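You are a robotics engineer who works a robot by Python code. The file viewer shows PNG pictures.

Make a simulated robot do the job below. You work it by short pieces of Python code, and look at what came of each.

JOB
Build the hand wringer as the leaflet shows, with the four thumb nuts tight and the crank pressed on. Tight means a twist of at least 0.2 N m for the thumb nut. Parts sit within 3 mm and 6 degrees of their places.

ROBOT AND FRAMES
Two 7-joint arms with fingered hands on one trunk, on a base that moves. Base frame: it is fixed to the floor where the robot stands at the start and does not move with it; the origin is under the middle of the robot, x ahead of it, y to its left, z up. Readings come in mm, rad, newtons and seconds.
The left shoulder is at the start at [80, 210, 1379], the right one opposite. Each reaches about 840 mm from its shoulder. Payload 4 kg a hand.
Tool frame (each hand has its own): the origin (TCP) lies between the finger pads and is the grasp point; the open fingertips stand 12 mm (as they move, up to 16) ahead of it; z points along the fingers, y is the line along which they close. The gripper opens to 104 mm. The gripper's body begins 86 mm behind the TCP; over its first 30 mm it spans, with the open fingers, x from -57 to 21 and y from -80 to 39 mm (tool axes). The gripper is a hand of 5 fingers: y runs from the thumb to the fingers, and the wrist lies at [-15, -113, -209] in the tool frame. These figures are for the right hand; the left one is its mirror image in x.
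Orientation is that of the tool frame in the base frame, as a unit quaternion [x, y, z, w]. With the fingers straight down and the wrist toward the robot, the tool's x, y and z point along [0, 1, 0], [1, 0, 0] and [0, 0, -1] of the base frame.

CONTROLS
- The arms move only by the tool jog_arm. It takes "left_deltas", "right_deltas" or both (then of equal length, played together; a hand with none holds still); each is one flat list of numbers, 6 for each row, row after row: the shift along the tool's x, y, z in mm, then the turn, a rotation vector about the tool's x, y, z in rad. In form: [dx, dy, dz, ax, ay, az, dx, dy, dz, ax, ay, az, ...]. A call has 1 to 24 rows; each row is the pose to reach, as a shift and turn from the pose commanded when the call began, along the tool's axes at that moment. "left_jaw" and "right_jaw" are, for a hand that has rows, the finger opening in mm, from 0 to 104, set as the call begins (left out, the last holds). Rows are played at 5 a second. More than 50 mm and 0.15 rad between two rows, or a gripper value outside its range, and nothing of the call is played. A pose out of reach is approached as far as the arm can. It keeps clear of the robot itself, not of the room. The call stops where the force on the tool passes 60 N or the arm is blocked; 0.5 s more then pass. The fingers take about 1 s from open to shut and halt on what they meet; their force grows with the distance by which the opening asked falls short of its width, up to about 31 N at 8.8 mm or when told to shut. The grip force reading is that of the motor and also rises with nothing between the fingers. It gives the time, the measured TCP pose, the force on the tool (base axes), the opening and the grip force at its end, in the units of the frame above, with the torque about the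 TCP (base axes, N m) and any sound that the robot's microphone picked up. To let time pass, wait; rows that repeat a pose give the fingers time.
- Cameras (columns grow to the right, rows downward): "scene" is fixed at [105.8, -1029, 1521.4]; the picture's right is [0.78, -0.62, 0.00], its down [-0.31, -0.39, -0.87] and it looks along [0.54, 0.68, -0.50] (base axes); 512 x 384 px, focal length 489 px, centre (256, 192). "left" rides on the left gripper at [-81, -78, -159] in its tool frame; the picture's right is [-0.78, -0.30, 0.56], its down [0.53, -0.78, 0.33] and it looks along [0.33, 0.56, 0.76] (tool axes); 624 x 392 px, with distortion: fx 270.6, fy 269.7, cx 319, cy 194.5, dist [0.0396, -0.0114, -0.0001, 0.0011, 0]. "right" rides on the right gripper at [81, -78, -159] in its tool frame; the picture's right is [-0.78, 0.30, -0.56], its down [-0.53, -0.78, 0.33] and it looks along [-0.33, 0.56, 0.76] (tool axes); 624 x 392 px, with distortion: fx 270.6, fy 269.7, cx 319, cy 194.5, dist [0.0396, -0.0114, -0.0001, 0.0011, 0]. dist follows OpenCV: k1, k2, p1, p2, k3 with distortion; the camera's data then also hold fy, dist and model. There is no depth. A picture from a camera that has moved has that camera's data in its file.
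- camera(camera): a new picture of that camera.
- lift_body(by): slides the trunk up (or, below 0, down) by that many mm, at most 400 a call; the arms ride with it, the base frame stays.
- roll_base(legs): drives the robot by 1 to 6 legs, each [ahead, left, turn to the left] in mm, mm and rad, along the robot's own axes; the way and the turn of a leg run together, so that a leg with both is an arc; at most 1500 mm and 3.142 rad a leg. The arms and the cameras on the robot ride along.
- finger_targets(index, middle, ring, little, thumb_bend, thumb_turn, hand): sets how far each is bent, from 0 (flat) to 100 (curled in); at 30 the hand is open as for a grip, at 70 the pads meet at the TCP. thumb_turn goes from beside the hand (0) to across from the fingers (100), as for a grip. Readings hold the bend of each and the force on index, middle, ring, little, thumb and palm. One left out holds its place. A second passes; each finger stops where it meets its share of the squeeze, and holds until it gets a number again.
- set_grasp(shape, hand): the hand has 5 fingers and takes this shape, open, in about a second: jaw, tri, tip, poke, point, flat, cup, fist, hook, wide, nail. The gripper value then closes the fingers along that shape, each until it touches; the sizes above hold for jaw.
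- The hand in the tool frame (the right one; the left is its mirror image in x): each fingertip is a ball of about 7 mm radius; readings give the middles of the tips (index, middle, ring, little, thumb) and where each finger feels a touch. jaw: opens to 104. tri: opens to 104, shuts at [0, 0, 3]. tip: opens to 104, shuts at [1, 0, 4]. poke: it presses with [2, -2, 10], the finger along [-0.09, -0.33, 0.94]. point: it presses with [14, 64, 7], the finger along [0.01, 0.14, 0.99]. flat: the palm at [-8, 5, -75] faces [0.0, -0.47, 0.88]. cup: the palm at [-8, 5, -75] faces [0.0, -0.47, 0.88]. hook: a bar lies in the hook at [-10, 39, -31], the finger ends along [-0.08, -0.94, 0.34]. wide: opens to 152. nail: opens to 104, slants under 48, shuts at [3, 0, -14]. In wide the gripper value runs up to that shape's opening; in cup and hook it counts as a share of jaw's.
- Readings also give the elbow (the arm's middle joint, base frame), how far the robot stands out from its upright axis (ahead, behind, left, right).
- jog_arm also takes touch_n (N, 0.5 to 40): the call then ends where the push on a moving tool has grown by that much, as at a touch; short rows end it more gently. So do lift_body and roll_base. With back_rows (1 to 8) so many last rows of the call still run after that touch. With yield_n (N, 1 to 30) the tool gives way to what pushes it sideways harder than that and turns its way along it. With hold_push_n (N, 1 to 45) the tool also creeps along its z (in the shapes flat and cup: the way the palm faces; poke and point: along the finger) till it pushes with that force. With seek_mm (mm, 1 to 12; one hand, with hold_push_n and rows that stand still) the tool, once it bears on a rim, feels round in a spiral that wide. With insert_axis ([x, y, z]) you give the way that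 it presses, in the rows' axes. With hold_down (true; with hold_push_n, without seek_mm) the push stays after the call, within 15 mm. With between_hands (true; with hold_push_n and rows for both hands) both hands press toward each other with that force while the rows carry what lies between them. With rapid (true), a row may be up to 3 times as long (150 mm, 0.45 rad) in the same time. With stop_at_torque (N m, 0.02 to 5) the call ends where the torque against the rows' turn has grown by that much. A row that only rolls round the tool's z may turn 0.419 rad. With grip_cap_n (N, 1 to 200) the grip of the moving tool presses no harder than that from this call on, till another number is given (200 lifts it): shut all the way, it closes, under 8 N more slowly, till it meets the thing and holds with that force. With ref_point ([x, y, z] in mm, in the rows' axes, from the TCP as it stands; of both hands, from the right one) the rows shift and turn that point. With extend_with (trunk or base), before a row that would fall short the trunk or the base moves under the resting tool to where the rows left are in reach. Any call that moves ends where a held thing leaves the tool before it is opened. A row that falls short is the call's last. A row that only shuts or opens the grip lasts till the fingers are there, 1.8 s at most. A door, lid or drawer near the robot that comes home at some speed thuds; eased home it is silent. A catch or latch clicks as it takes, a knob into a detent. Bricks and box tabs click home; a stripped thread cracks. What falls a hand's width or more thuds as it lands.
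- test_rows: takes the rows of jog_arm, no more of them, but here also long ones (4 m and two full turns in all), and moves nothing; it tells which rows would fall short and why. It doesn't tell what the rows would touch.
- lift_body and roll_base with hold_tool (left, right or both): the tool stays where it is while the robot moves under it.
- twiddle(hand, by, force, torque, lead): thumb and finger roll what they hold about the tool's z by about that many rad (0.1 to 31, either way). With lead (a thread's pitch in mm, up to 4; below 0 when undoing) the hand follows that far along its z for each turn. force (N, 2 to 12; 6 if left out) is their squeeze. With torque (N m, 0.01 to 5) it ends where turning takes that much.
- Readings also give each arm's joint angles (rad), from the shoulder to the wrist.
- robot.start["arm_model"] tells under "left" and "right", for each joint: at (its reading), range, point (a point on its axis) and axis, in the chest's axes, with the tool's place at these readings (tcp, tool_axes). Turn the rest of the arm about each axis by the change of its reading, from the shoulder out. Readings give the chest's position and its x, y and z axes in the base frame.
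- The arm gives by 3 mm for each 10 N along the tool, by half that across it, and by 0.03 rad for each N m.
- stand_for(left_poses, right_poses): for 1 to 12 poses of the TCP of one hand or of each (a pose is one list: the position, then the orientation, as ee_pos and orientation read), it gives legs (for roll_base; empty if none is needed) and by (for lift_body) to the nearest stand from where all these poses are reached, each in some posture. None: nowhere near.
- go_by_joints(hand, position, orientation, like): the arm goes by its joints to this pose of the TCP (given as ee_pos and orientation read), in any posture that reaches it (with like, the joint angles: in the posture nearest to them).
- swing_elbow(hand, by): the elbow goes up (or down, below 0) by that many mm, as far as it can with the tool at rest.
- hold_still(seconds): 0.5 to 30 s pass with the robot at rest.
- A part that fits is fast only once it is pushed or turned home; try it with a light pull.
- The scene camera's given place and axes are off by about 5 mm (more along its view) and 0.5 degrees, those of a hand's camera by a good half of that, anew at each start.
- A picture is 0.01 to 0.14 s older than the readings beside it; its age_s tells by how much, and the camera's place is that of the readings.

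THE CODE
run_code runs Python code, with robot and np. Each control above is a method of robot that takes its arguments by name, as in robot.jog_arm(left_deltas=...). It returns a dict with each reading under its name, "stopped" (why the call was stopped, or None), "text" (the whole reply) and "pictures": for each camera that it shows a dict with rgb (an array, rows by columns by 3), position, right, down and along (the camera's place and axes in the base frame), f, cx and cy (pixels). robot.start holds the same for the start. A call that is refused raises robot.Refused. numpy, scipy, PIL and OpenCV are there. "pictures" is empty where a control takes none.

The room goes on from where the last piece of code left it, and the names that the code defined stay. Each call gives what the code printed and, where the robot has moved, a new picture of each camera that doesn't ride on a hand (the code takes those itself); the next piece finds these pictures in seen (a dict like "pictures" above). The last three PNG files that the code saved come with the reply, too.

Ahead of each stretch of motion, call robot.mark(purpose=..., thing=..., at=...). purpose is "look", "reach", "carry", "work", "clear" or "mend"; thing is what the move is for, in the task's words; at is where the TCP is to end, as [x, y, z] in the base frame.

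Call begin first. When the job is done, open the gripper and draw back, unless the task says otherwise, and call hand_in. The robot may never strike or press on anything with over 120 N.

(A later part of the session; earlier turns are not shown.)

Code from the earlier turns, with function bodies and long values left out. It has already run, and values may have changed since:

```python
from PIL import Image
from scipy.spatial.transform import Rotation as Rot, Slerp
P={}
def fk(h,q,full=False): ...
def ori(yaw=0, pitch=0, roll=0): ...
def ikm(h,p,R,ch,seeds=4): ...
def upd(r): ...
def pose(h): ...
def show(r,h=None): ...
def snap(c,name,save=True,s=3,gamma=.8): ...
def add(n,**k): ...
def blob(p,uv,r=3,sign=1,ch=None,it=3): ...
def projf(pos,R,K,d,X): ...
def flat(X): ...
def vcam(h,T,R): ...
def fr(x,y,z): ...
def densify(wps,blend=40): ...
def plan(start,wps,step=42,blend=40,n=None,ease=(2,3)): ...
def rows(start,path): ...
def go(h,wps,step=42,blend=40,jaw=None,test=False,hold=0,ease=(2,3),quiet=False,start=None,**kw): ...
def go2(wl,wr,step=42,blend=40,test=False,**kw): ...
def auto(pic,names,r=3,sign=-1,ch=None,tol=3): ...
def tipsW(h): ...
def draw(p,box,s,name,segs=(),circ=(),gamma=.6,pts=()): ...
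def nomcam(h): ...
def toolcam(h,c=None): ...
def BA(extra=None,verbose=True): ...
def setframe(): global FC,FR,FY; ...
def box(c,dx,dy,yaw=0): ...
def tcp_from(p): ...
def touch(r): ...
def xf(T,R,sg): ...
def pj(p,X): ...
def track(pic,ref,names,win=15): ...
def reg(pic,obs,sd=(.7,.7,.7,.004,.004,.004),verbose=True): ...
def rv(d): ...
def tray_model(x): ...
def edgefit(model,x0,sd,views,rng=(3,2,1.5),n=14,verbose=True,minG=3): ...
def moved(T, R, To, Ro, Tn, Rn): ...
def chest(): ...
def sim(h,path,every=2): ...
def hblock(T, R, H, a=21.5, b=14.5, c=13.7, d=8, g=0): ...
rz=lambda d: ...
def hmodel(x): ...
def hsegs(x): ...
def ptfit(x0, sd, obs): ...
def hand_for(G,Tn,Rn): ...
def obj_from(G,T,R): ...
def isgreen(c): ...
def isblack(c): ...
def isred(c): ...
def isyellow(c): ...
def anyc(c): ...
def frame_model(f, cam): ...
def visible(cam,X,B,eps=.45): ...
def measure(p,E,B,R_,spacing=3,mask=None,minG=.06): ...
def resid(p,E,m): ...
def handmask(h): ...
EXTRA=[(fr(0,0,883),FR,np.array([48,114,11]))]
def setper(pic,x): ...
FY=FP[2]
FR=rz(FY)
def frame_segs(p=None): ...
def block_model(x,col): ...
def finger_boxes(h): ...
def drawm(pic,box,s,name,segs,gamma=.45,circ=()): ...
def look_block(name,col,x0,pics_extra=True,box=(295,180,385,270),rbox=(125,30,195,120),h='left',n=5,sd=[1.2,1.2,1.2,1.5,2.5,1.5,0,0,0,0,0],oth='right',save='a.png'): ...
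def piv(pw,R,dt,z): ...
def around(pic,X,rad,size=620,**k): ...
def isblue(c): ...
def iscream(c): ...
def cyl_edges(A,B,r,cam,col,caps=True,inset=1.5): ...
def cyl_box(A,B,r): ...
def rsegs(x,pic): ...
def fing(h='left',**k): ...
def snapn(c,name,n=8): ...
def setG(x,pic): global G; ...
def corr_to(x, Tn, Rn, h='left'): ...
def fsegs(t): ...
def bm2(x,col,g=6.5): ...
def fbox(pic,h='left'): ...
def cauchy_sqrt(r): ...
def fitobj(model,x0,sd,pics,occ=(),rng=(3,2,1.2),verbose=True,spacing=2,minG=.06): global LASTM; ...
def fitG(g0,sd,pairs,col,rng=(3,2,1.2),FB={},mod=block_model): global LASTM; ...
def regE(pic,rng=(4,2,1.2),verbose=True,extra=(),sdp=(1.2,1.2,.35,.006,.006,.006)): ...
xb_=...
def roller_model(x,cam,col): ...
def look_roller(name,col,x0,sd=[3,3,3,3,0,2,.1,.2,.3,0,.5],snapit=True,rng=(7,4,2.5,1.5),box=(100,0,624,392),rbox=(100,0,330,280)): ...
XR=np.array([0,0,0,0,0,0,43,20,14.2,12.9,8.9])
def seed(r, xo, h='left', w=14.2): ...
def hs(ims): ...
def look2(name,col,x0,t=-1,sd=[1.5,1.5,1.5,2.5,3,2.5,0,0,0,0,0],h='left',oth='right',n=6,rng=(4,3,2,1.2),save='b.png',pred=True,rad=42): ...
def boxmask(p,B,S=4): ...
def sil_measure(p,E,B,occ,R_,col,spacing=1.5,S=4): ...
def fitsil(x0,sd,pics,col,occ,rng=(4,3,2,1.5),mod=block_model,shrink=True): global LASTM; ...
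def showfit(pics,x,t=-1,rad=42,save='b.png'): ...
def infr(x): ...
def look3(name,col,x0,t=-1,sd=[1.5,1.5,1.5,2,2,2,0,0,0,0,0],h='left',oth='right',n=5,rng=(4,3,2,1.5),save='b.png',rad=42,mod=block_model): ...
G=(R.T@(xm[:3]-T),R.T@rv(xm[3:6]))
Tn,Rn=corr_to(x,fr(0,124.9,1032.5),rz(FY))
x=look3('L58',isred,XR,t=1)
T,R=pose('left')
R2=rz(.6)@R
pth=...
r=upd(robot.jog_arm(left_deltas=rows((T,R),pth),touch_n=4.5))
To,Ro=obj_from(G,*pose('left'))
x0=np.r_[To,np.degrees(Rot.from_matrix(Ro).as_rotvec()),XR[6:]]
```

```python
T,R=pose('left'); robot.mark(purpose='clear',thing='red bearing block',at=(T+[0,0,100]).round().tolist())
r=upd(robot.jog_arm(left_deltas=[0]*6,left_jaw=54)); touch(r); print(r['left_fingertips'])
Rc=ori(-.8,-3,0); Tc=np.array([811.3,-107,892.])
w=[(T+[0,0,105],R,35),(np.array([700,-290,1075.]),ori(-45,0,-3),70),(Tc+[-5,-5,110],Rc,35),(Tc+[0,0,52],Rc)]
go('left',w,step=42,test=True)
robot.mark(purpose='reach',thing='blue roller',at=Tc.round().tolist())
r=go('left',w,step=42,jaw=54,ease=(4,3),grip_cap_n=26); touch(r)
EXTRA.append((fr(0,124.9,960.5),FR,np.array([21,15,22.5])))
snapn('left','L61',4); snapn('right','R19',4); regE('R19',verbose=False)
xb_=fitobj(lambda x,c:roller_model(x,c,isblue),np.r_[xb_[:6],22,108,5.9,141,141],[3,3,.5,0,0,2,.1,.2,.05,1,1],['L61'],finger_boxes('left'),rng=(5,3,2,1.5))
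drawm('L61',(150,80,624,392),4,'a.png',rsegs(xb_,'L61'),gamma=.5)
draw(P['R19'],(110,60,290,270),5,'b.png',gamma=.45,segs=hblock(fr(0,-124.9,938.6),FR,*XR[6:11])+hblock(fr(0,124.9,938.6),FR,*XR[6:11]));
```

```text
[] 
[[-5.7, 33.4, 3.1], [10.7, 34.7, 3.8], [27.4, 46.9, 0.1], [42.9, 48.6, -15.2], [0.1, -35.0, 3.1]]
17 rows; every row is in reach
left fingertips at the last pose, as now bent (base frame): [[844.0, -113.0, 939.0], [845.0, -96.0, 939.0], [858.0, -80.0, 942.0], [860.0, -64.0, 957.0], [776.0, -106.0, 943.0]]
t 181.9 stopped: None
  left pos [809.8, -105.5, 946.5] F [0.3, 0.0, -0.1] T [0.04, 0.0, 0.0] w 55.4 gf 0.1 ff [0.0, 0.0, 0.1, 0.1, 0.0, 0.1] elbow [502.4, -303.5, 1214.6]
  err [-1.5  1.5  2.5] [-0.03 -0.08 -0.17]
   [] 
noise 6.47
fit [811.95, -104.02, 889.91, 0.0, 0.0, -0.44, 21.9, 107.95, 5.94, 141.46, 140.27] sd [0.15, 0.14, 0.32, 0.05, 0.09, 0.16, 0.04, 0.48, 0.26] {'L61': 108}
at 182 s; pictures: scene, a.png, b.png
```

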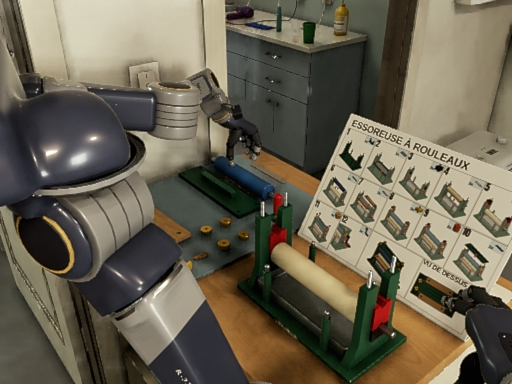

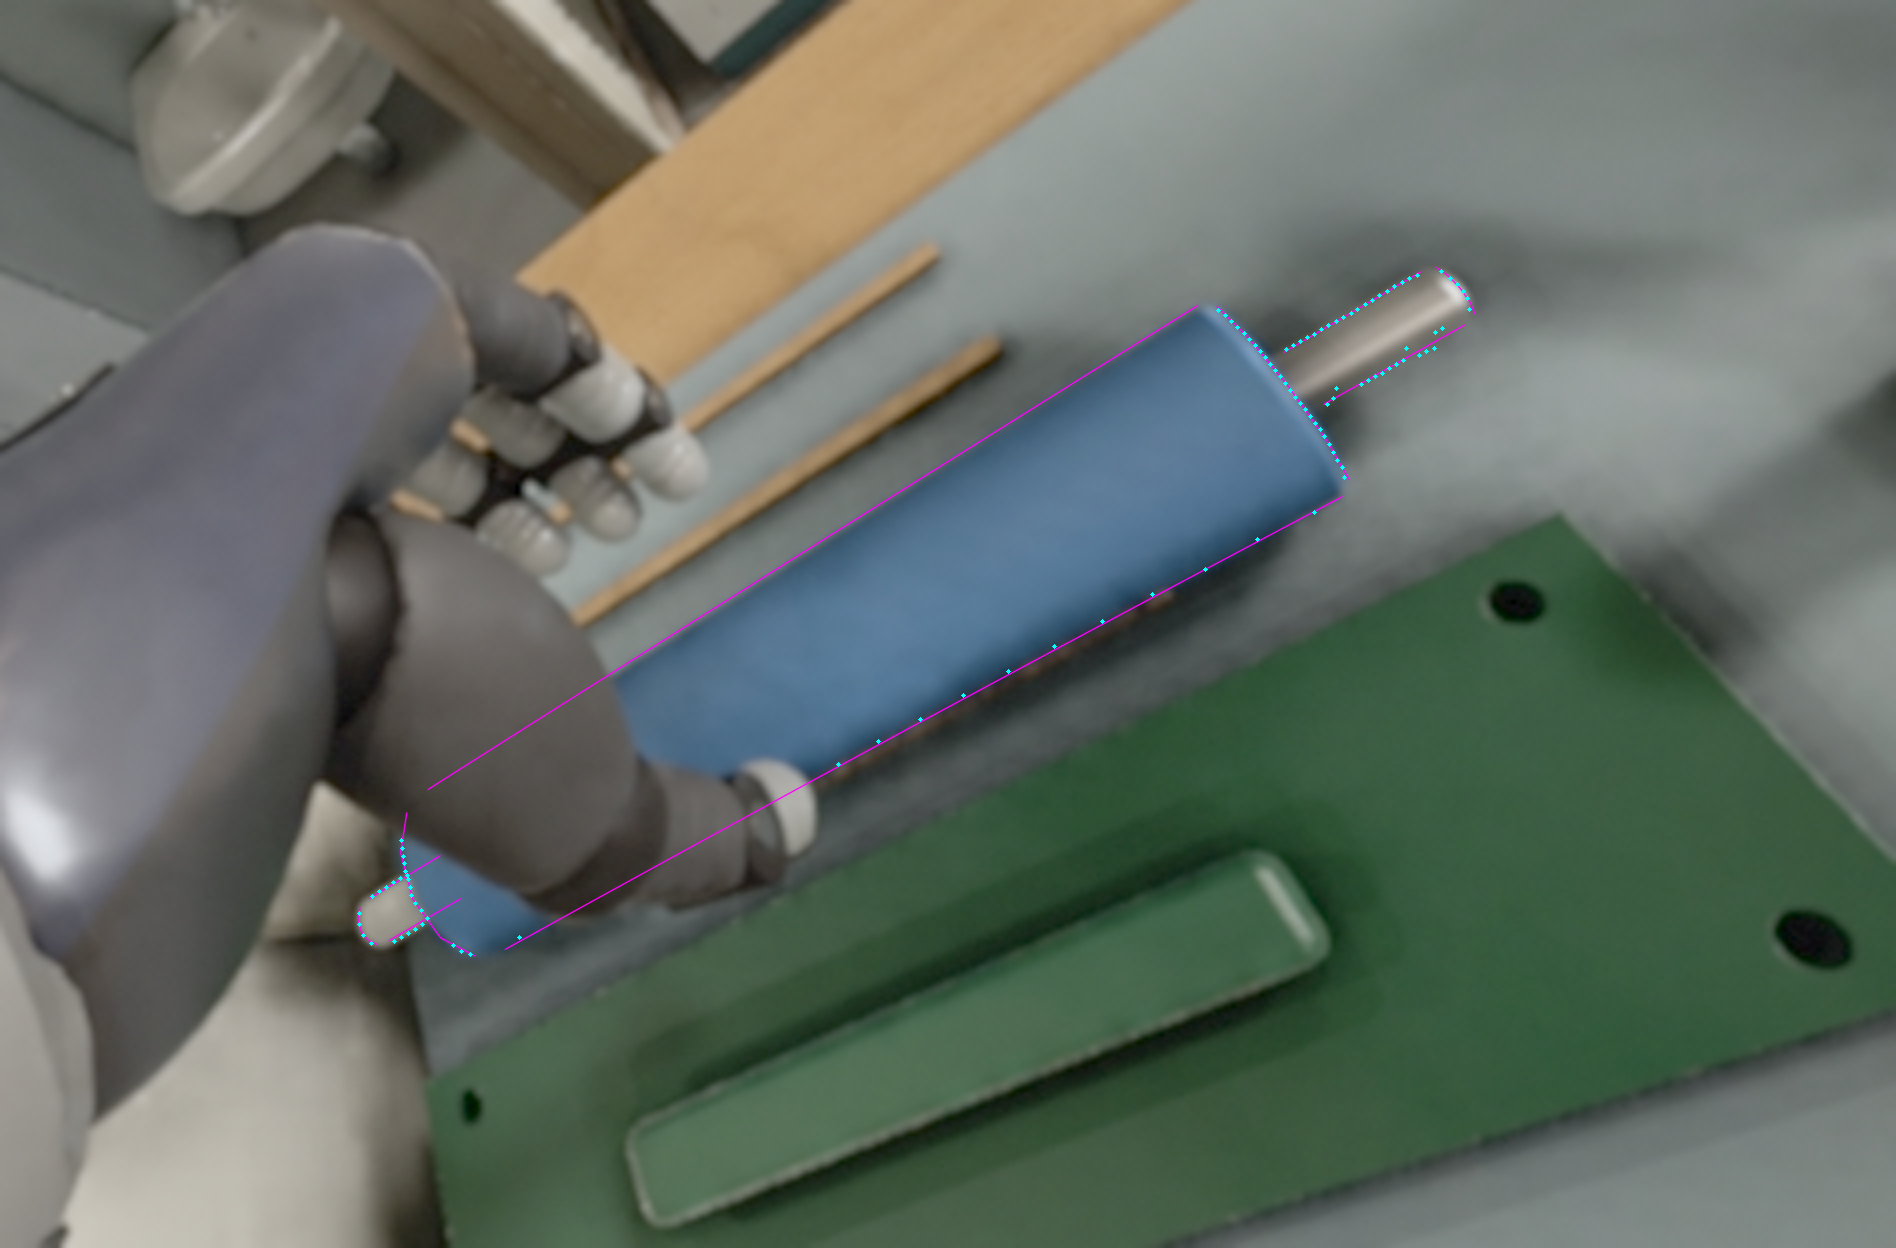

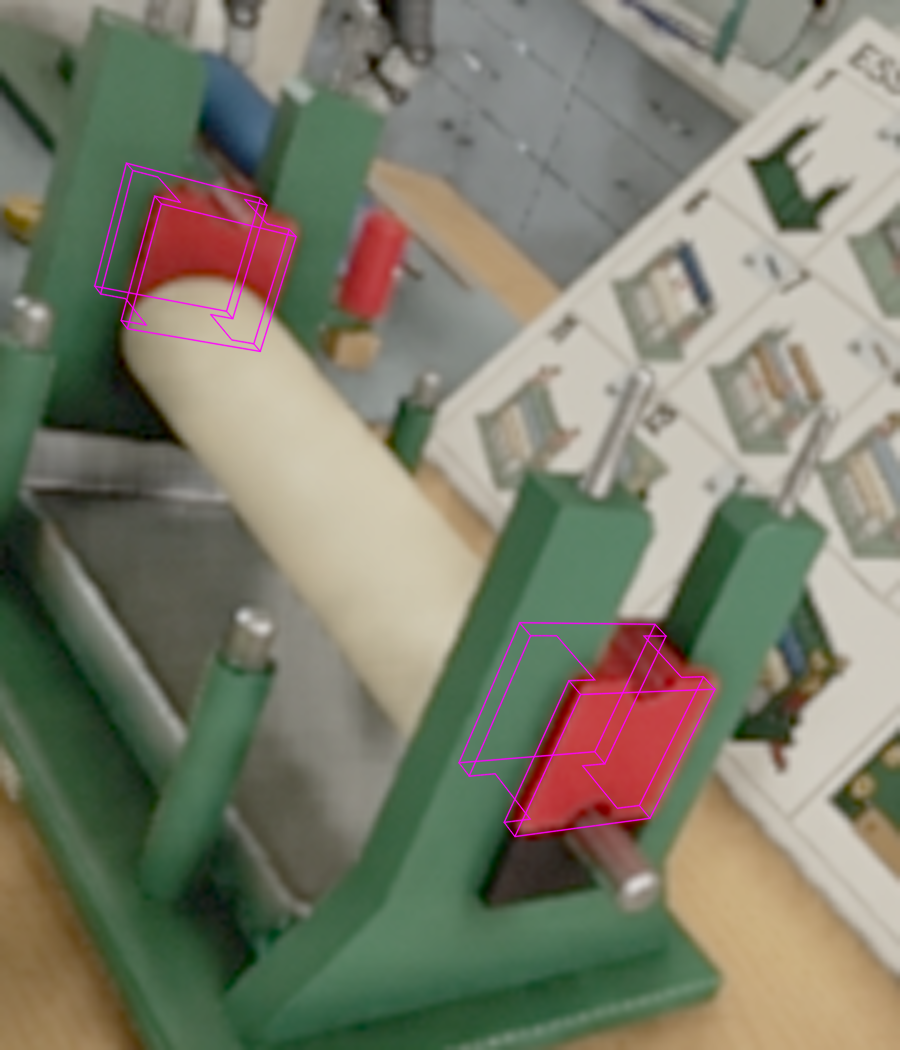

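```python
Rc=ori(xb_[5],-3,0); Tc=np.array([xb_[0]+1,xb_[1]-4,892.5])
r=go('left',[(Tc+[0,0,32],Rc,12),(Tc,Rc)],step=12,touch_n=2.5); touch(r); print(tipsW('left').round(1))
T,R=pose('left'); T1=np.array([xb_[0]+.3,xb_[1]-4,888.8])
r=upd(robot.jog_arm(left_deltas=rows((T,R),[(T,R),((T+T1)/2,Rc),(T1,Rc),(T1,Rc)]),left_jaw=30)); show(r,'left'); touch(r); print(tipsW('left').round(1))
snapn('left','L62',4); x1=fitobj(lambda x,c:roller_model(x,c,isblue),xb_,[3,2,1,0,0,3,0,0,0,0,0],['L62'],finger_boxes('left'),rng=(6,4,2,1.5))
drawm('L62',(150,80,624,392),4,'a.png',rsegs(x1,'L62'),gamma=.5);
```

```text
t 184.6 stopped: None
  left pos [812.5, -108.2, 890.7] F [-0.7, 0.1, -0.1] T [-0.04, 0.01, 0.0] w 55.4 gf 0.0 ff [0.0, 0.0, 0.0, 0.1, 0.0, 0.1] elbow [502.9, -294.4, 1187.1]
  err [-0.5 -0.2 -1.8] [0.01 0.24 0.61]
   [] 
[[ 845.7 -113.8  885.7]
 [ 846.9  -97.4  884.9]
 [ 847.1  -81.   889. ]
 [ 849.7  -63.8  900.9]
 [ 777.4 -108.2  889.6]]
t 186.2 stopped: None
  left pos [812.4, -108.1, 890.2] F [-3.1, 0.0, 2.5] T [-0.02, 0.0, -0.06] w 34.2 gf 17.6 ff [9.4, 5.6, 2.9, 0.4, 20.3, 0.0] elbow [502.1, -292.5, 1188.0]
   ['left_touch: [[-6.8, 20.9, 4.3], [11.4, 21.1, 4.3], [27.3, 20.3, 0.0], [41.9, 16.8, -9.6], [-0.2, -23.0, 2.9]]'] 
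[[ 837.4 -113.9  885. ]
 [ 837.9  -96.5  885.3]
 [ 837.9  -80.5  889. ]
 [ 836.3  -66.9  901.6]
 [ 786.  -107.9  888.4]]
noise 3.69
fit [812.02, -103.71, 889.24, 0.0, 0.0, -0.3, 21.9, 107.95, 5.94, 141.46, 140.27] sd [0.12, 0.09, 0.47, 0.12] {'L62': 76}
at 186 s; pictures: scene, a.png
```

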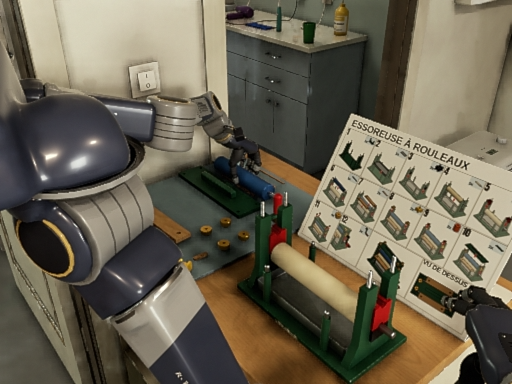

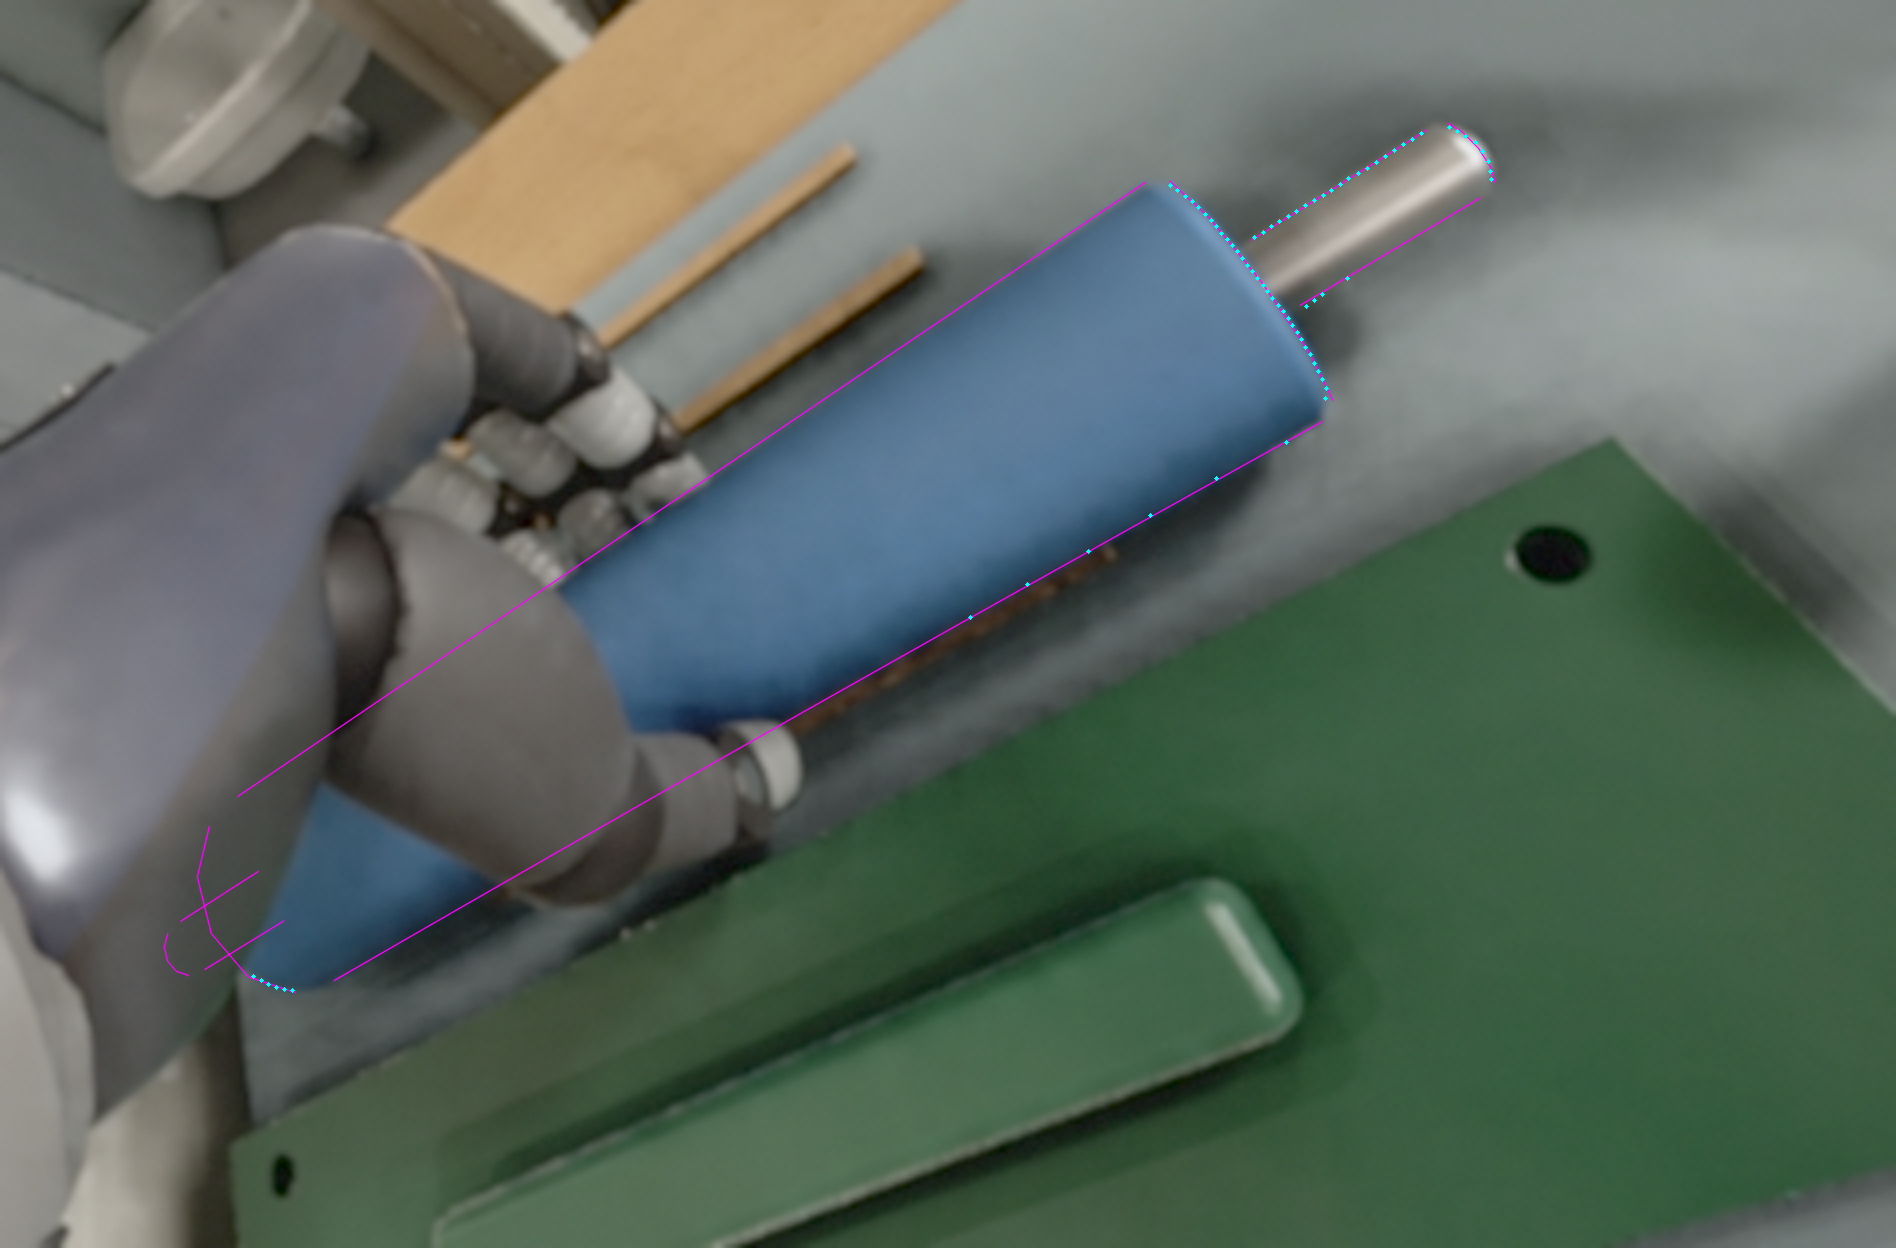

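```python
T,R=pose('left'); xo=x1.copy(); xo[2]=889.6; G=(R.T@(xo[:3]-T),R.T@rv(xo[3:6])); XL=xo.copy()
Tn,Rn=hand_for(G,fr(0,0,1092),rz(FY))
robot.mark(purpose='carry',thing='blue roller',at=(Tn+[0,0,-109]).round().tolist())
w=[(T+[0,0,60],R,30),(np.array([740,-200,1100.]),R,70),(Tn+[5,70,12],Rn,50),(Tn,Rn)]
go('left',w,step=38,test=True)
r=go('left',w,step=38,ease=(4,3),grip_cap_n=200); touch(r)
snapn('left','L63',4); snapn('right','L63r',4)
To,Ro=obj_from(G,*pose('left')); x0=np.r_[To,np.degrees(Rot.from_matrix(Ro).as_rotvec()),XL[6:]]; x0[2]-=2; x0[3]-=1.5
x=look_roller('L63',isblue,x0,snapit=False,rng=(9,6,4,2.5,1.5),sd=[3,3,3,3,0,2,.1,.1,.1,0,.3])
```

```text
20 rows; every row is in reach
left fingertips at the last pose, as now bent (base frame): [[647.0, -586.0, 1086.0], [648.0, -569.0, 1086.0], [648.0, -552.0, 1090.0], [647.0, -538.0, 1102.0], [596.0, -579.0, 1089.0]]
t 190.9 stopped: None
  left pos [622.7, -579.3, 1090.6] F [0.7, 0.3, -6.2] T [-0.01, 0.0, 0.0] w 34.9 gf 17.3 ff [8.7, 5.0, 1.9, 0.2, 15.7, 0.0] elbow [230.3, -493.9, 1243.7]
  err [ 1.9 -1.  -2. ] [0.01 0.   0.33]
   ['left_touch: [[-6.2, 21.2, 3.8], [10.0, 20.6, 3.9], [26.6, 20.6, 0.9], -, [-0.2, -21.9, 3.3]]'] 
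noise 7.22
L63 n 100 mad 0.35 [0.3603, 0.4777, -0.0005, -0.0008, 0.002, 0.0017] tcp shift [-0.2  0.2 -0.1]
L63r n 237 mad 0.34 [-0.8965, -0.6657, 0.0147, -0.0021, -0.0005, 0.0001] tcp shift [-0.3  1.2  0.4]
fit [621.5, -575.8, 1088.41, -1.25, 0.0, 0.32, 21.86, 107.94, 5.9, 141.46, 140.17] sd [0.13, 0.11, 0.18, 0.1, 0.06, 0.08, 0.09, 0.05, 0.17] {'L63': 77, 'L63r': 46}
centre [   1.1   -1.9 1088.4] L journal [  -0.3  123.1 1085.7] R journal [   2.4 -126.8 1091.1]
at 191 s; pictures: scene, a.png
```

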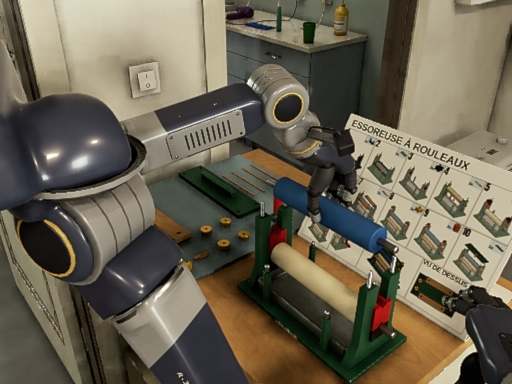

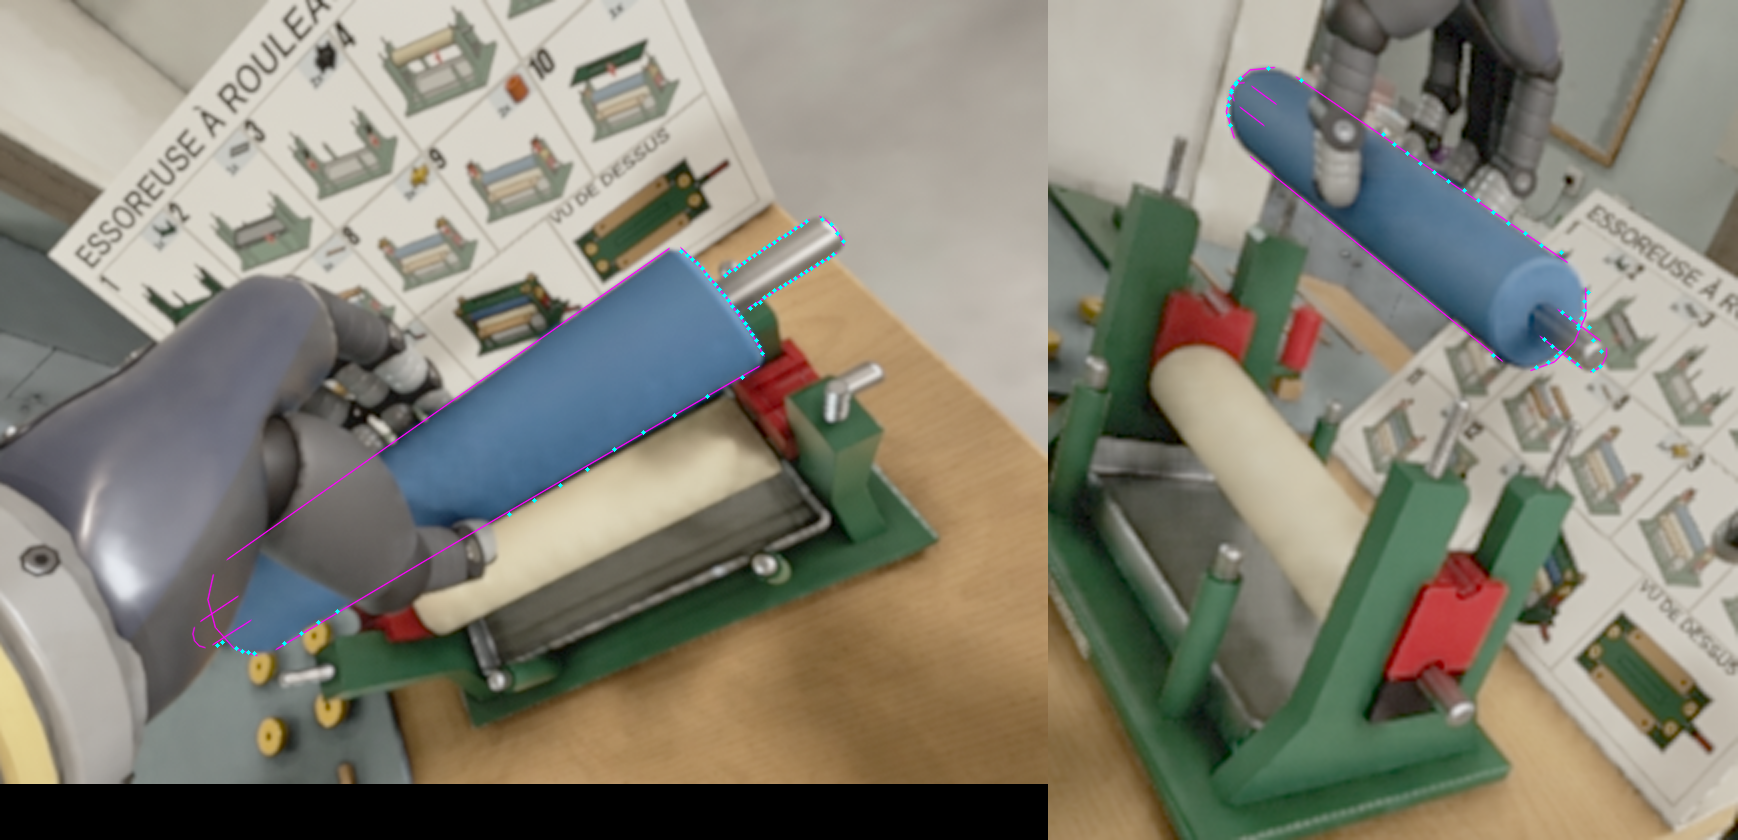

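```python
setG(x,'L63'); Tn,Rn=corr_to(x,fr(0,0,1011),rz(FY))
r=go('left',[(Tn+[0,0,62],Rn,8),(Tn,Rn)],step=20); touch(r)
snapn('left','L64',4); snapn('right','L64r',4); regE('L64',extra=finger_boxes('left'),verbose=False)
To,Ro=obj_from(G,*tcp_from(P['L64'])); x0=np.r_[To,np.degrees(Rot.from_matrix(Ro).as_rotvec()),XL[6:]]
x=look_roller('L64',isblue,x0,snapit=False,rbox=(100,30,330,280),sd=[2,2,2,2,0,1,0,0,0,0,0],rng=(4,2.5,1.5))
```

```text
t 192.7 stopped: None
  left pos [622.3, -576.9, 1014.1] F [0.3, 0.4, -7.1] T [0.0, 0.03, 0.04] w 34.9 gf 18.1 ff [8.7, 4.8, 2.0, 0.1, 15.8, 0.0] elbow [222.4, -490.1, 1201.0]
  err [0.7 0.6 1. ] [-0.06 -0.08 -0.21]
   ['left_touch: [[-6.6, 21.4, 3.8], [9.7, 21.2, 3.7], [26.4, 20.9, 1.3], -, [-0.2, -21.7, 3.2]]'] 
noise 6.17
L64 n 163 mad 0.38 [-0.1016, 0.3419, -0.0414, -0.0031, 0.0022, 0.0012] tcp shift [0.4 0.2 0.3]
L64r n 183 mad 0.31 [-0.8362, -0.6453, 0.0114, -0.0036, -0.0007, 0.001] tcp shift [-0.2  1.3  0.7]
fit [622.21, -572.85, 1010.91, 0.13, -0.3, -0.24, 21.9, 107.95, 5.94, 141.46, 140.27] sd [0.11, 0.07, 0.22, 0.12, 0.06] {'L64': 76, 'L64r': 35}
centre [   1.8    1.1 1010.9] L journal [   1.6  126.1 1011.2] R journal [   1.9 -123.9 1010.6]
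at 193 s; pictures: scene, a.png
```

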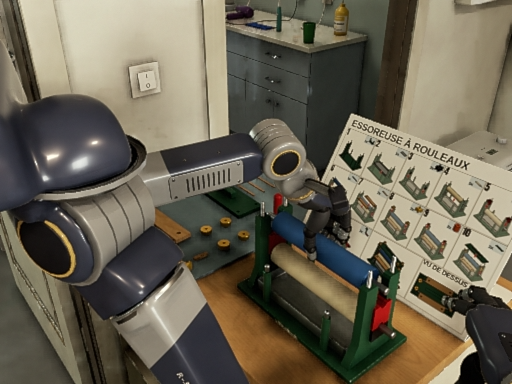

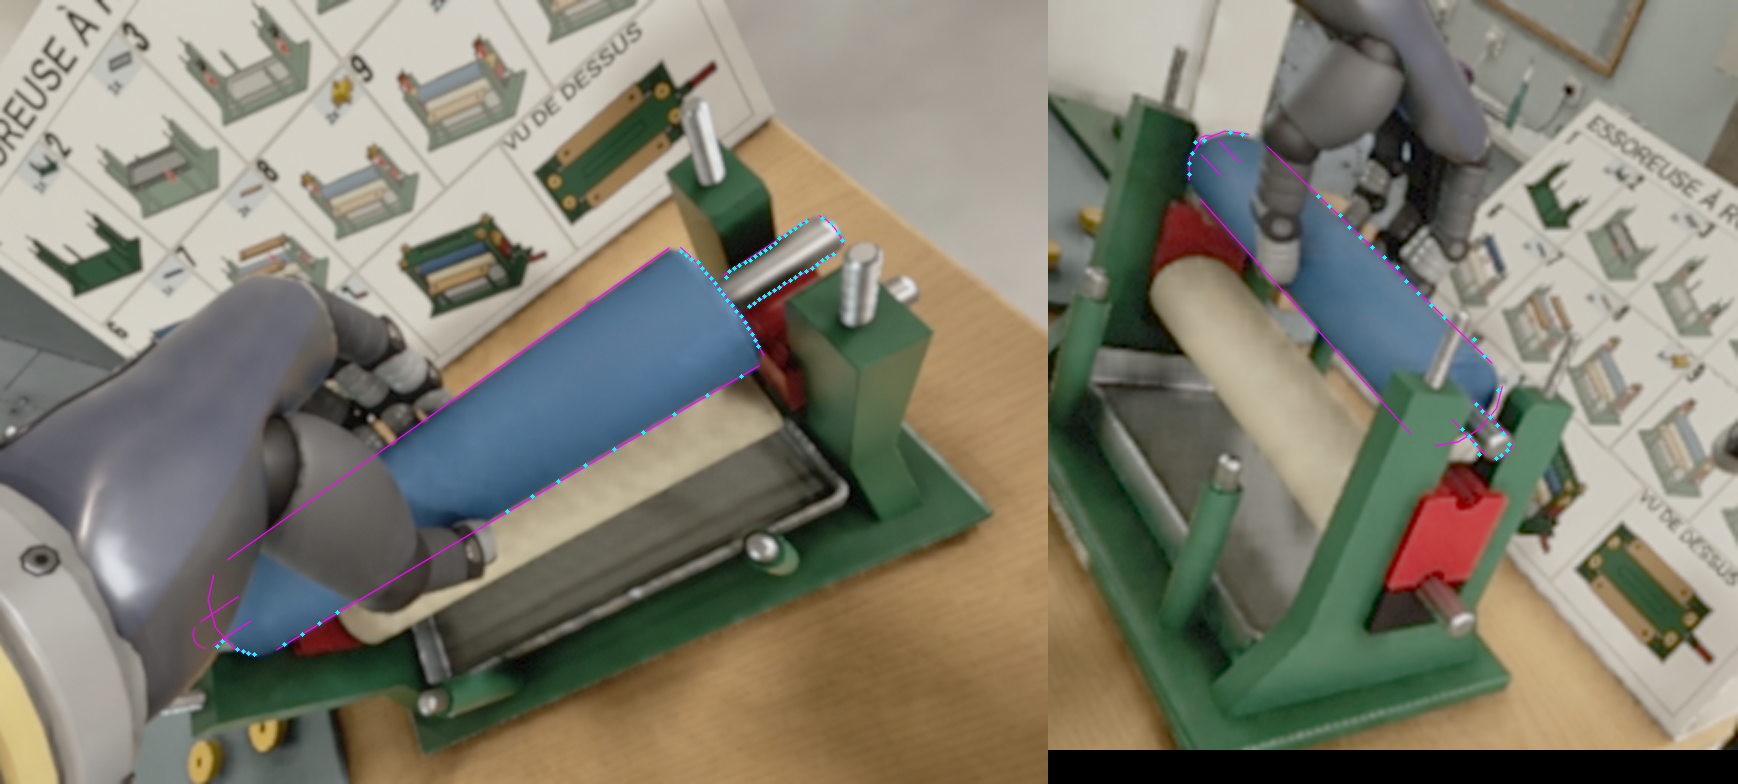

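```python
setG(x,'L64'); T,R=pose('left'); d=np.array([-1.6,-1.0,0])
r=go('left',[(T+d+[0,0,-5],R,1),(T+d+[0,0,-28],R)],step=5,touch_n=7,ease=(0,0)); touch(r)
snapn('left','L65',4); snapn('right','L65r',4); regE('L65',extra=finger_boxes('left'),verbose=False)
To,Ro=obj_from(G,*tcp_from(P['L65'])); x0=np.r_[To,np.degrees(Rot.from_matrix(Ro).as_rotvec()),XL[6:]]
x=look_roller('L65',isblue,x0,snapit=False,rbox=(100,30,330,280),sd=[2,2,2,2,0,1,0,0,0,0,0],rng=(4,2.5,1.5))
```

```text
t 194.4 stopped: None
  left pos [620.5, -578.9, 987.1] F [0.8, -0.4, 0.0] T [0.01, -0.01, -0.01] w 35.3 gf 19.2 ff [8.7, 5.2, 2.5, 0.3, 15.8, 0.0] elbow [223.0, -485.1, 1188.6]
  err [-0.2 -1.   1. ] [ 0.16 -0.16 -0.01]
   ['left_touch: [[-7.3, 20.6, 3.7], [10.2, 21.3, 4.0], [26.8, 21.0, 0.0], -, [-0.6, -21.8, 2.6]]'] 
noise 11.23
L65 n 185 mad 0.4 [0.4484, -0.3475, -0.1181, -0.0046, 0.0011, 0.0028] tcp shift [ 0.9 -0.9  0.2]
L65r n 201 mad 0.36 [-0.9331, -0.6365, 0.0125, -0.0032, -0.0001, 0.0005] tcp shift [-0.4  1.4  0.5]
fit [619.7, -574.49, 984.99, 0.01, -0.38, -0.13, 21.9, 107.95, 5.94, 141.46, 140.27] sd [0.14, 0.09, 0.25, 0.16, 0.08] {'L65': 47, 'L65r': 31}
centre [ -0.7  -0.6 985. ] L journal [ -1.1 124.4 985. ] R journal [  -0.4 -125.6  985. ]
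at 194 s; pictures: scene, a.png
```

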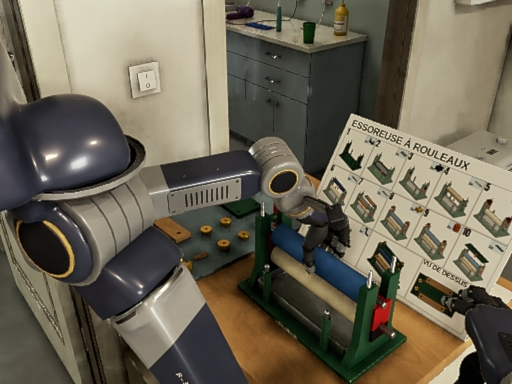

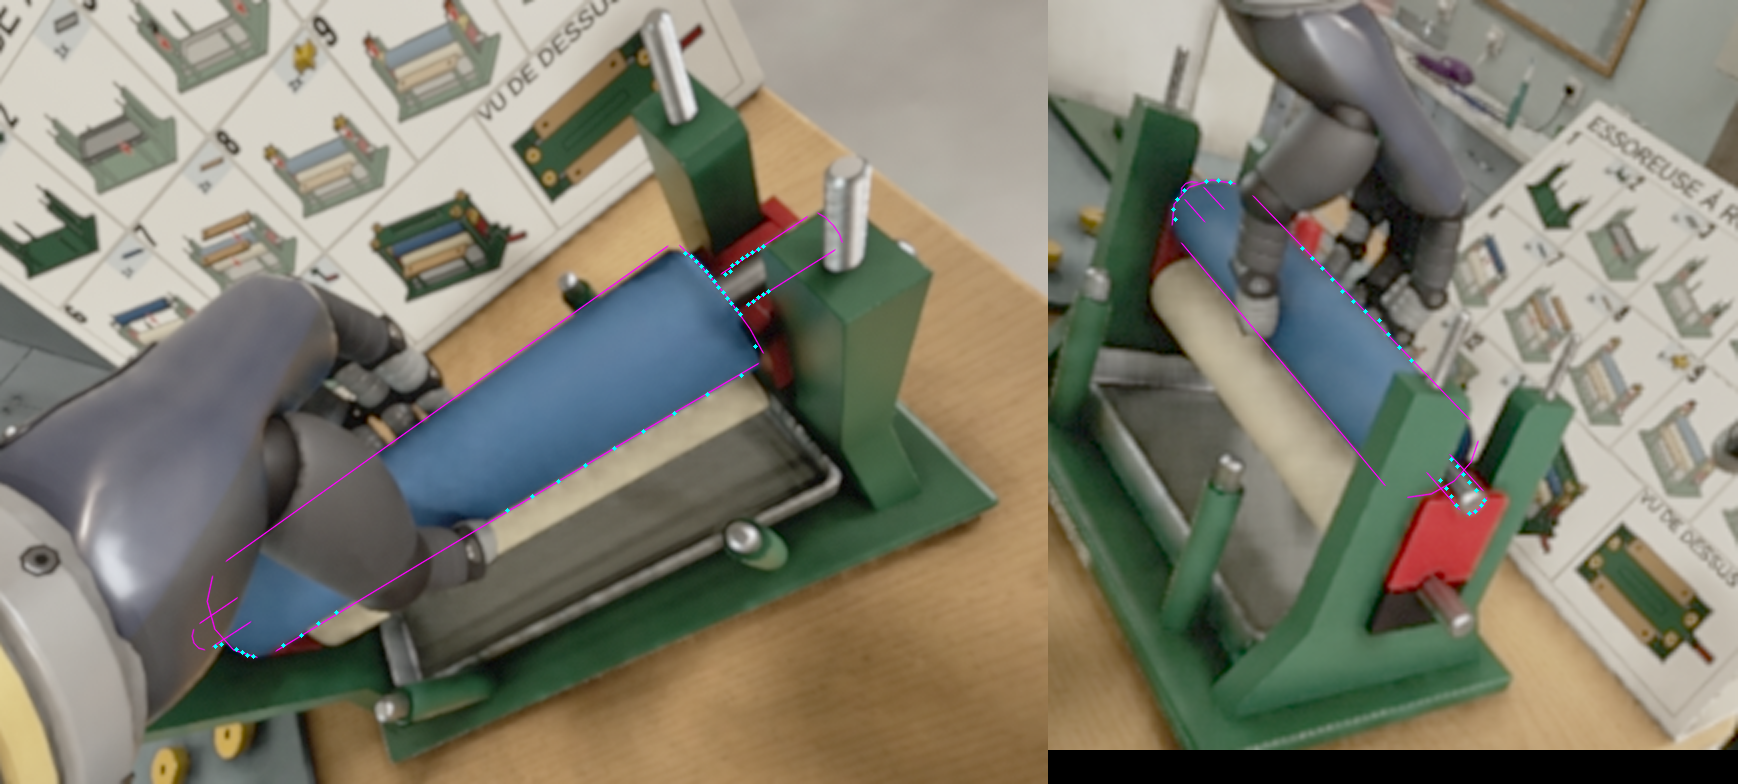

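```python
robot.mark(purpose='clear',thing='blue roller',at=(pose('left')[0]+[0,0,60]).round().tolist())
r=upd(robot.jog_arm(left_deltas=[0]*6,left_jaw=66)); show(r,'left'); touch(r)
EXTRA.append(cyl_box(fr(0,-108,985),fr(0,108,985),27)); EXTRA.append(cyl_box(fr(0,-141,985),fr(0,141,985),8))
print([(np.round(j['range'],2).tolist()) for j in robot.start['arm_model']['left']['joints']] if 'joints' in robot.start['arm_model']['left'] else robot.start['arm_model']['left'])
for h in('left','right'):
  for yaw,roll in((180,0),(180,15),(180,30),(180,-15),(180,-30),(0,0)):
    p=fr(-57.8+21 if yaw==180 else 57.8+21,0,960); p=fr(-57.8-21,0,960) if yaw==180 else p
    o=ikm(h,p,ori(yaw,-4,roll),chest()); print(h,yaw,roll,np.round(o[0],2),round(o[1],1),round(o[2],2),o[3].round())
```

```text
t 196.8 stopped: None
  left pos [620.4, -579.4, 987.6] F [0.5, 0.1, -1.0] T [-0.01, 0.0, -0.02] w 65.8 gf 0.0 ff [0.1, 0.0, 0.0, 0.0, 0.0, 0.0] elbow [223.0, -485.1, 1188.6]
   [] 
{'at': [-0.67911, 0.53826, 0.15307, 1.7373, -0.38659, -1.67429, 0.36512], 'range': [[-1.8675, 1.8675], [-1.15192, 2.16421], [-2.56563, 2.56563], [0.03491, 2.56563], [-2.86234, 2.86234], [-2.00713, 2.00713], [-3.00197, 3.00197]], 'point': [[77.3, 211.4, 70.0], [77.4, 211.3, 0.0], [113.5, 182.3, -77.1], [182.5, 122.8, -267.4], [237.2, 96.4, -190.4], [375.5, 24.1, -59.1], [417.8, 24.0, -114.9]], 'axis': [[-0.0019, 0.001, 1.0], [-0.6281, -0.7781, -0.0004], [-0.4005, 0.3228, 0.8576], [-0.5191, -0.8511, 0.078], [-0.6782, 0.3547, -0.6436], [-0.2847, -0.9342, -0.2148], [-0.6037, 0.0007, 0.7972]], 'slides': [False, False, False, False, False, False, False], 'tcp': [489.5, 8.9, -268.0], 'tool_axes': [[0.0, 1.0, -0.0008], [1.0, 0.0, 0.0024], [0.0024, -0.0008, -1.0]]}
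left 180 0 [-0.54  1.35 -1.28  0.45  1.7  -1.82 -2.13] 0.0 0.19 [ 486. -331. 1192.]
left 180 15 [-0.31  1.27 -1.27  0.78  1.77 -1.65 -2.16] 0.0 0.36 [ 504. -264. 1168.]
left 180 30 [-0.14  1.13 -1.17  0.97  1.74 -1.55 -2.28] 0.0 0.46 [ 494. -217. 1128.]
left 180 -15 [-0.91  1.55 -0.58  0.03  0.83 -1.88 -2.31] 197.9 0.0 [ 418. -427. 1239.]
left 180 -30 [-1.1   1.74 -0.56  0.03  0.65 -1.88 -2.29] 457.0 0.0 [ 371. -458. 1298.]
left 0 0 [-0.9   0.99  0.32  0.86 -0.62 -1.36  0.65] 0.0 0.65 [ 371. -389. 1083.]
right 180 0 [ 0.58  1.46 -1.76  1.43  1.93 -1.75 -2.28] 0.0 0.26 [ 466. -796. 1234.]
right 180 15 [ 0.4   1.52 -1.86  1.37  1.92 -1.8  -2.1 ] 0.0 0.21 [ 495. -751. 1253.]
right 180 30 [-1.03  1.28  1.64  1.26 -1.92 -1.89  2.99] 0.0 0.01 [ 357. -359. 1179.]
right 180 -15 [ 0.74  1.36 -1.66  1.44  1.94 -1.74 -2.47] 0.0 0.27 [ 431. -829. 1203.]
right 180 -30 [ 0.86  1.23 -1.57  1.41  1.96 -1.77 -2.68] 0.0 0.23 [ 396. -844. 1164.]
right 0 0 [ 0.29  0.58 -0.5   1.62  0.15 -1.57  0.26] 0.0 0.44 [ 368. -670. 1003.]
at 197 s; pictures: scene
```

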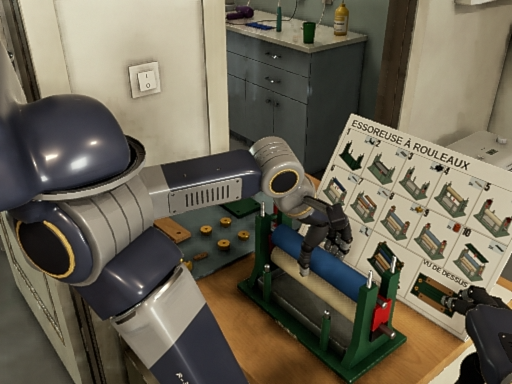

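```python
iswood=lambda c:(c[:,0]>c[:,2]*1.35)&(c[:,0]>c[:,1]*1.08)&(c[:,1]>c[:,2]*1.1)
def board_model(x,cam=None,col=None):
    col=col or iswood
    T=x[:3];R=rv(x[3:6]);hw,hl,th,hy,hr,hx=x[6:12]; f=lambda *v:T+R@np.array(v,float); E=[]   # T: middle of the top face
    for z in(0,-th):
        for s in(1,-1): E+=[(f(s*hw,-hl+3,z),f(s*hw,0,z),col),(f(s*hw,0,z),f(s*hw,hl-3,z),col),(f(-hw+3,s*hl,z),f(hw-3,s*hl,z),col)]
    t=np.linspace(0,2*np.pi,9)
    for s in(1,-1):
        q=[f(hx+hr/.96*np.cos(a),s*hy+hr/.96*np.sin(a),0) for a in t]; E+=[(a,b,col) for a,b in zip(q,q[1:])]
    return E,[(f(0,0,-th/2),R,np.array([hw-.2,hl-.2,th/2-.2]))]
bsegs=lambda x:[e[:2] for e in board_model(x)[0]]
xb1=np.array([538,-139,884,0,0,3.3,21,94,10,74.9,5,0.]); xb2_=np.array([482.8,-174.7,877,0,0,-.2,21,94,9,74.9,5,0.])
print([k for k in P if k.startswith('L')][:30])
a=draw(P['L28'],(330,0,624,392),3,None,gamma=.55,segs=bsegs(xb1)+bsegs(xb2_)); b=draw(P['L27'],(330,150,624,392),3,None,gamma=.55,segs=bsegs(xb1)+bsegs(xb2_))
Image.fromarray(hs([a,b])).save('a.png')
draw(P['L48'],(100,150,480,392),5,'b.png',gamma=.55,segs=bsegs(xb1)+bsegs(xb2_));
draw(P['L29'],(330,0,624,392),3,'c.png',gamma=.55,segs=bsegs(xb1)+bsegs(xb2_));
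```

```text
['L0', 'L1', 'L2', 'L3', 'L4', 'L5', 'L6', 'L7', 'L8', 'L9', 'L10', 'L11', 'L12', 'L13', 'L14', 'L15', 'L16', 'L17', 'L17r', 'L18', 'L18r', 'L19', 'L20', 'L21', 'L22', 'L23', 'L23s', 'L24', 'L25', 'L26']
at 197 s; pictures: a.png, b.png, c.png
```

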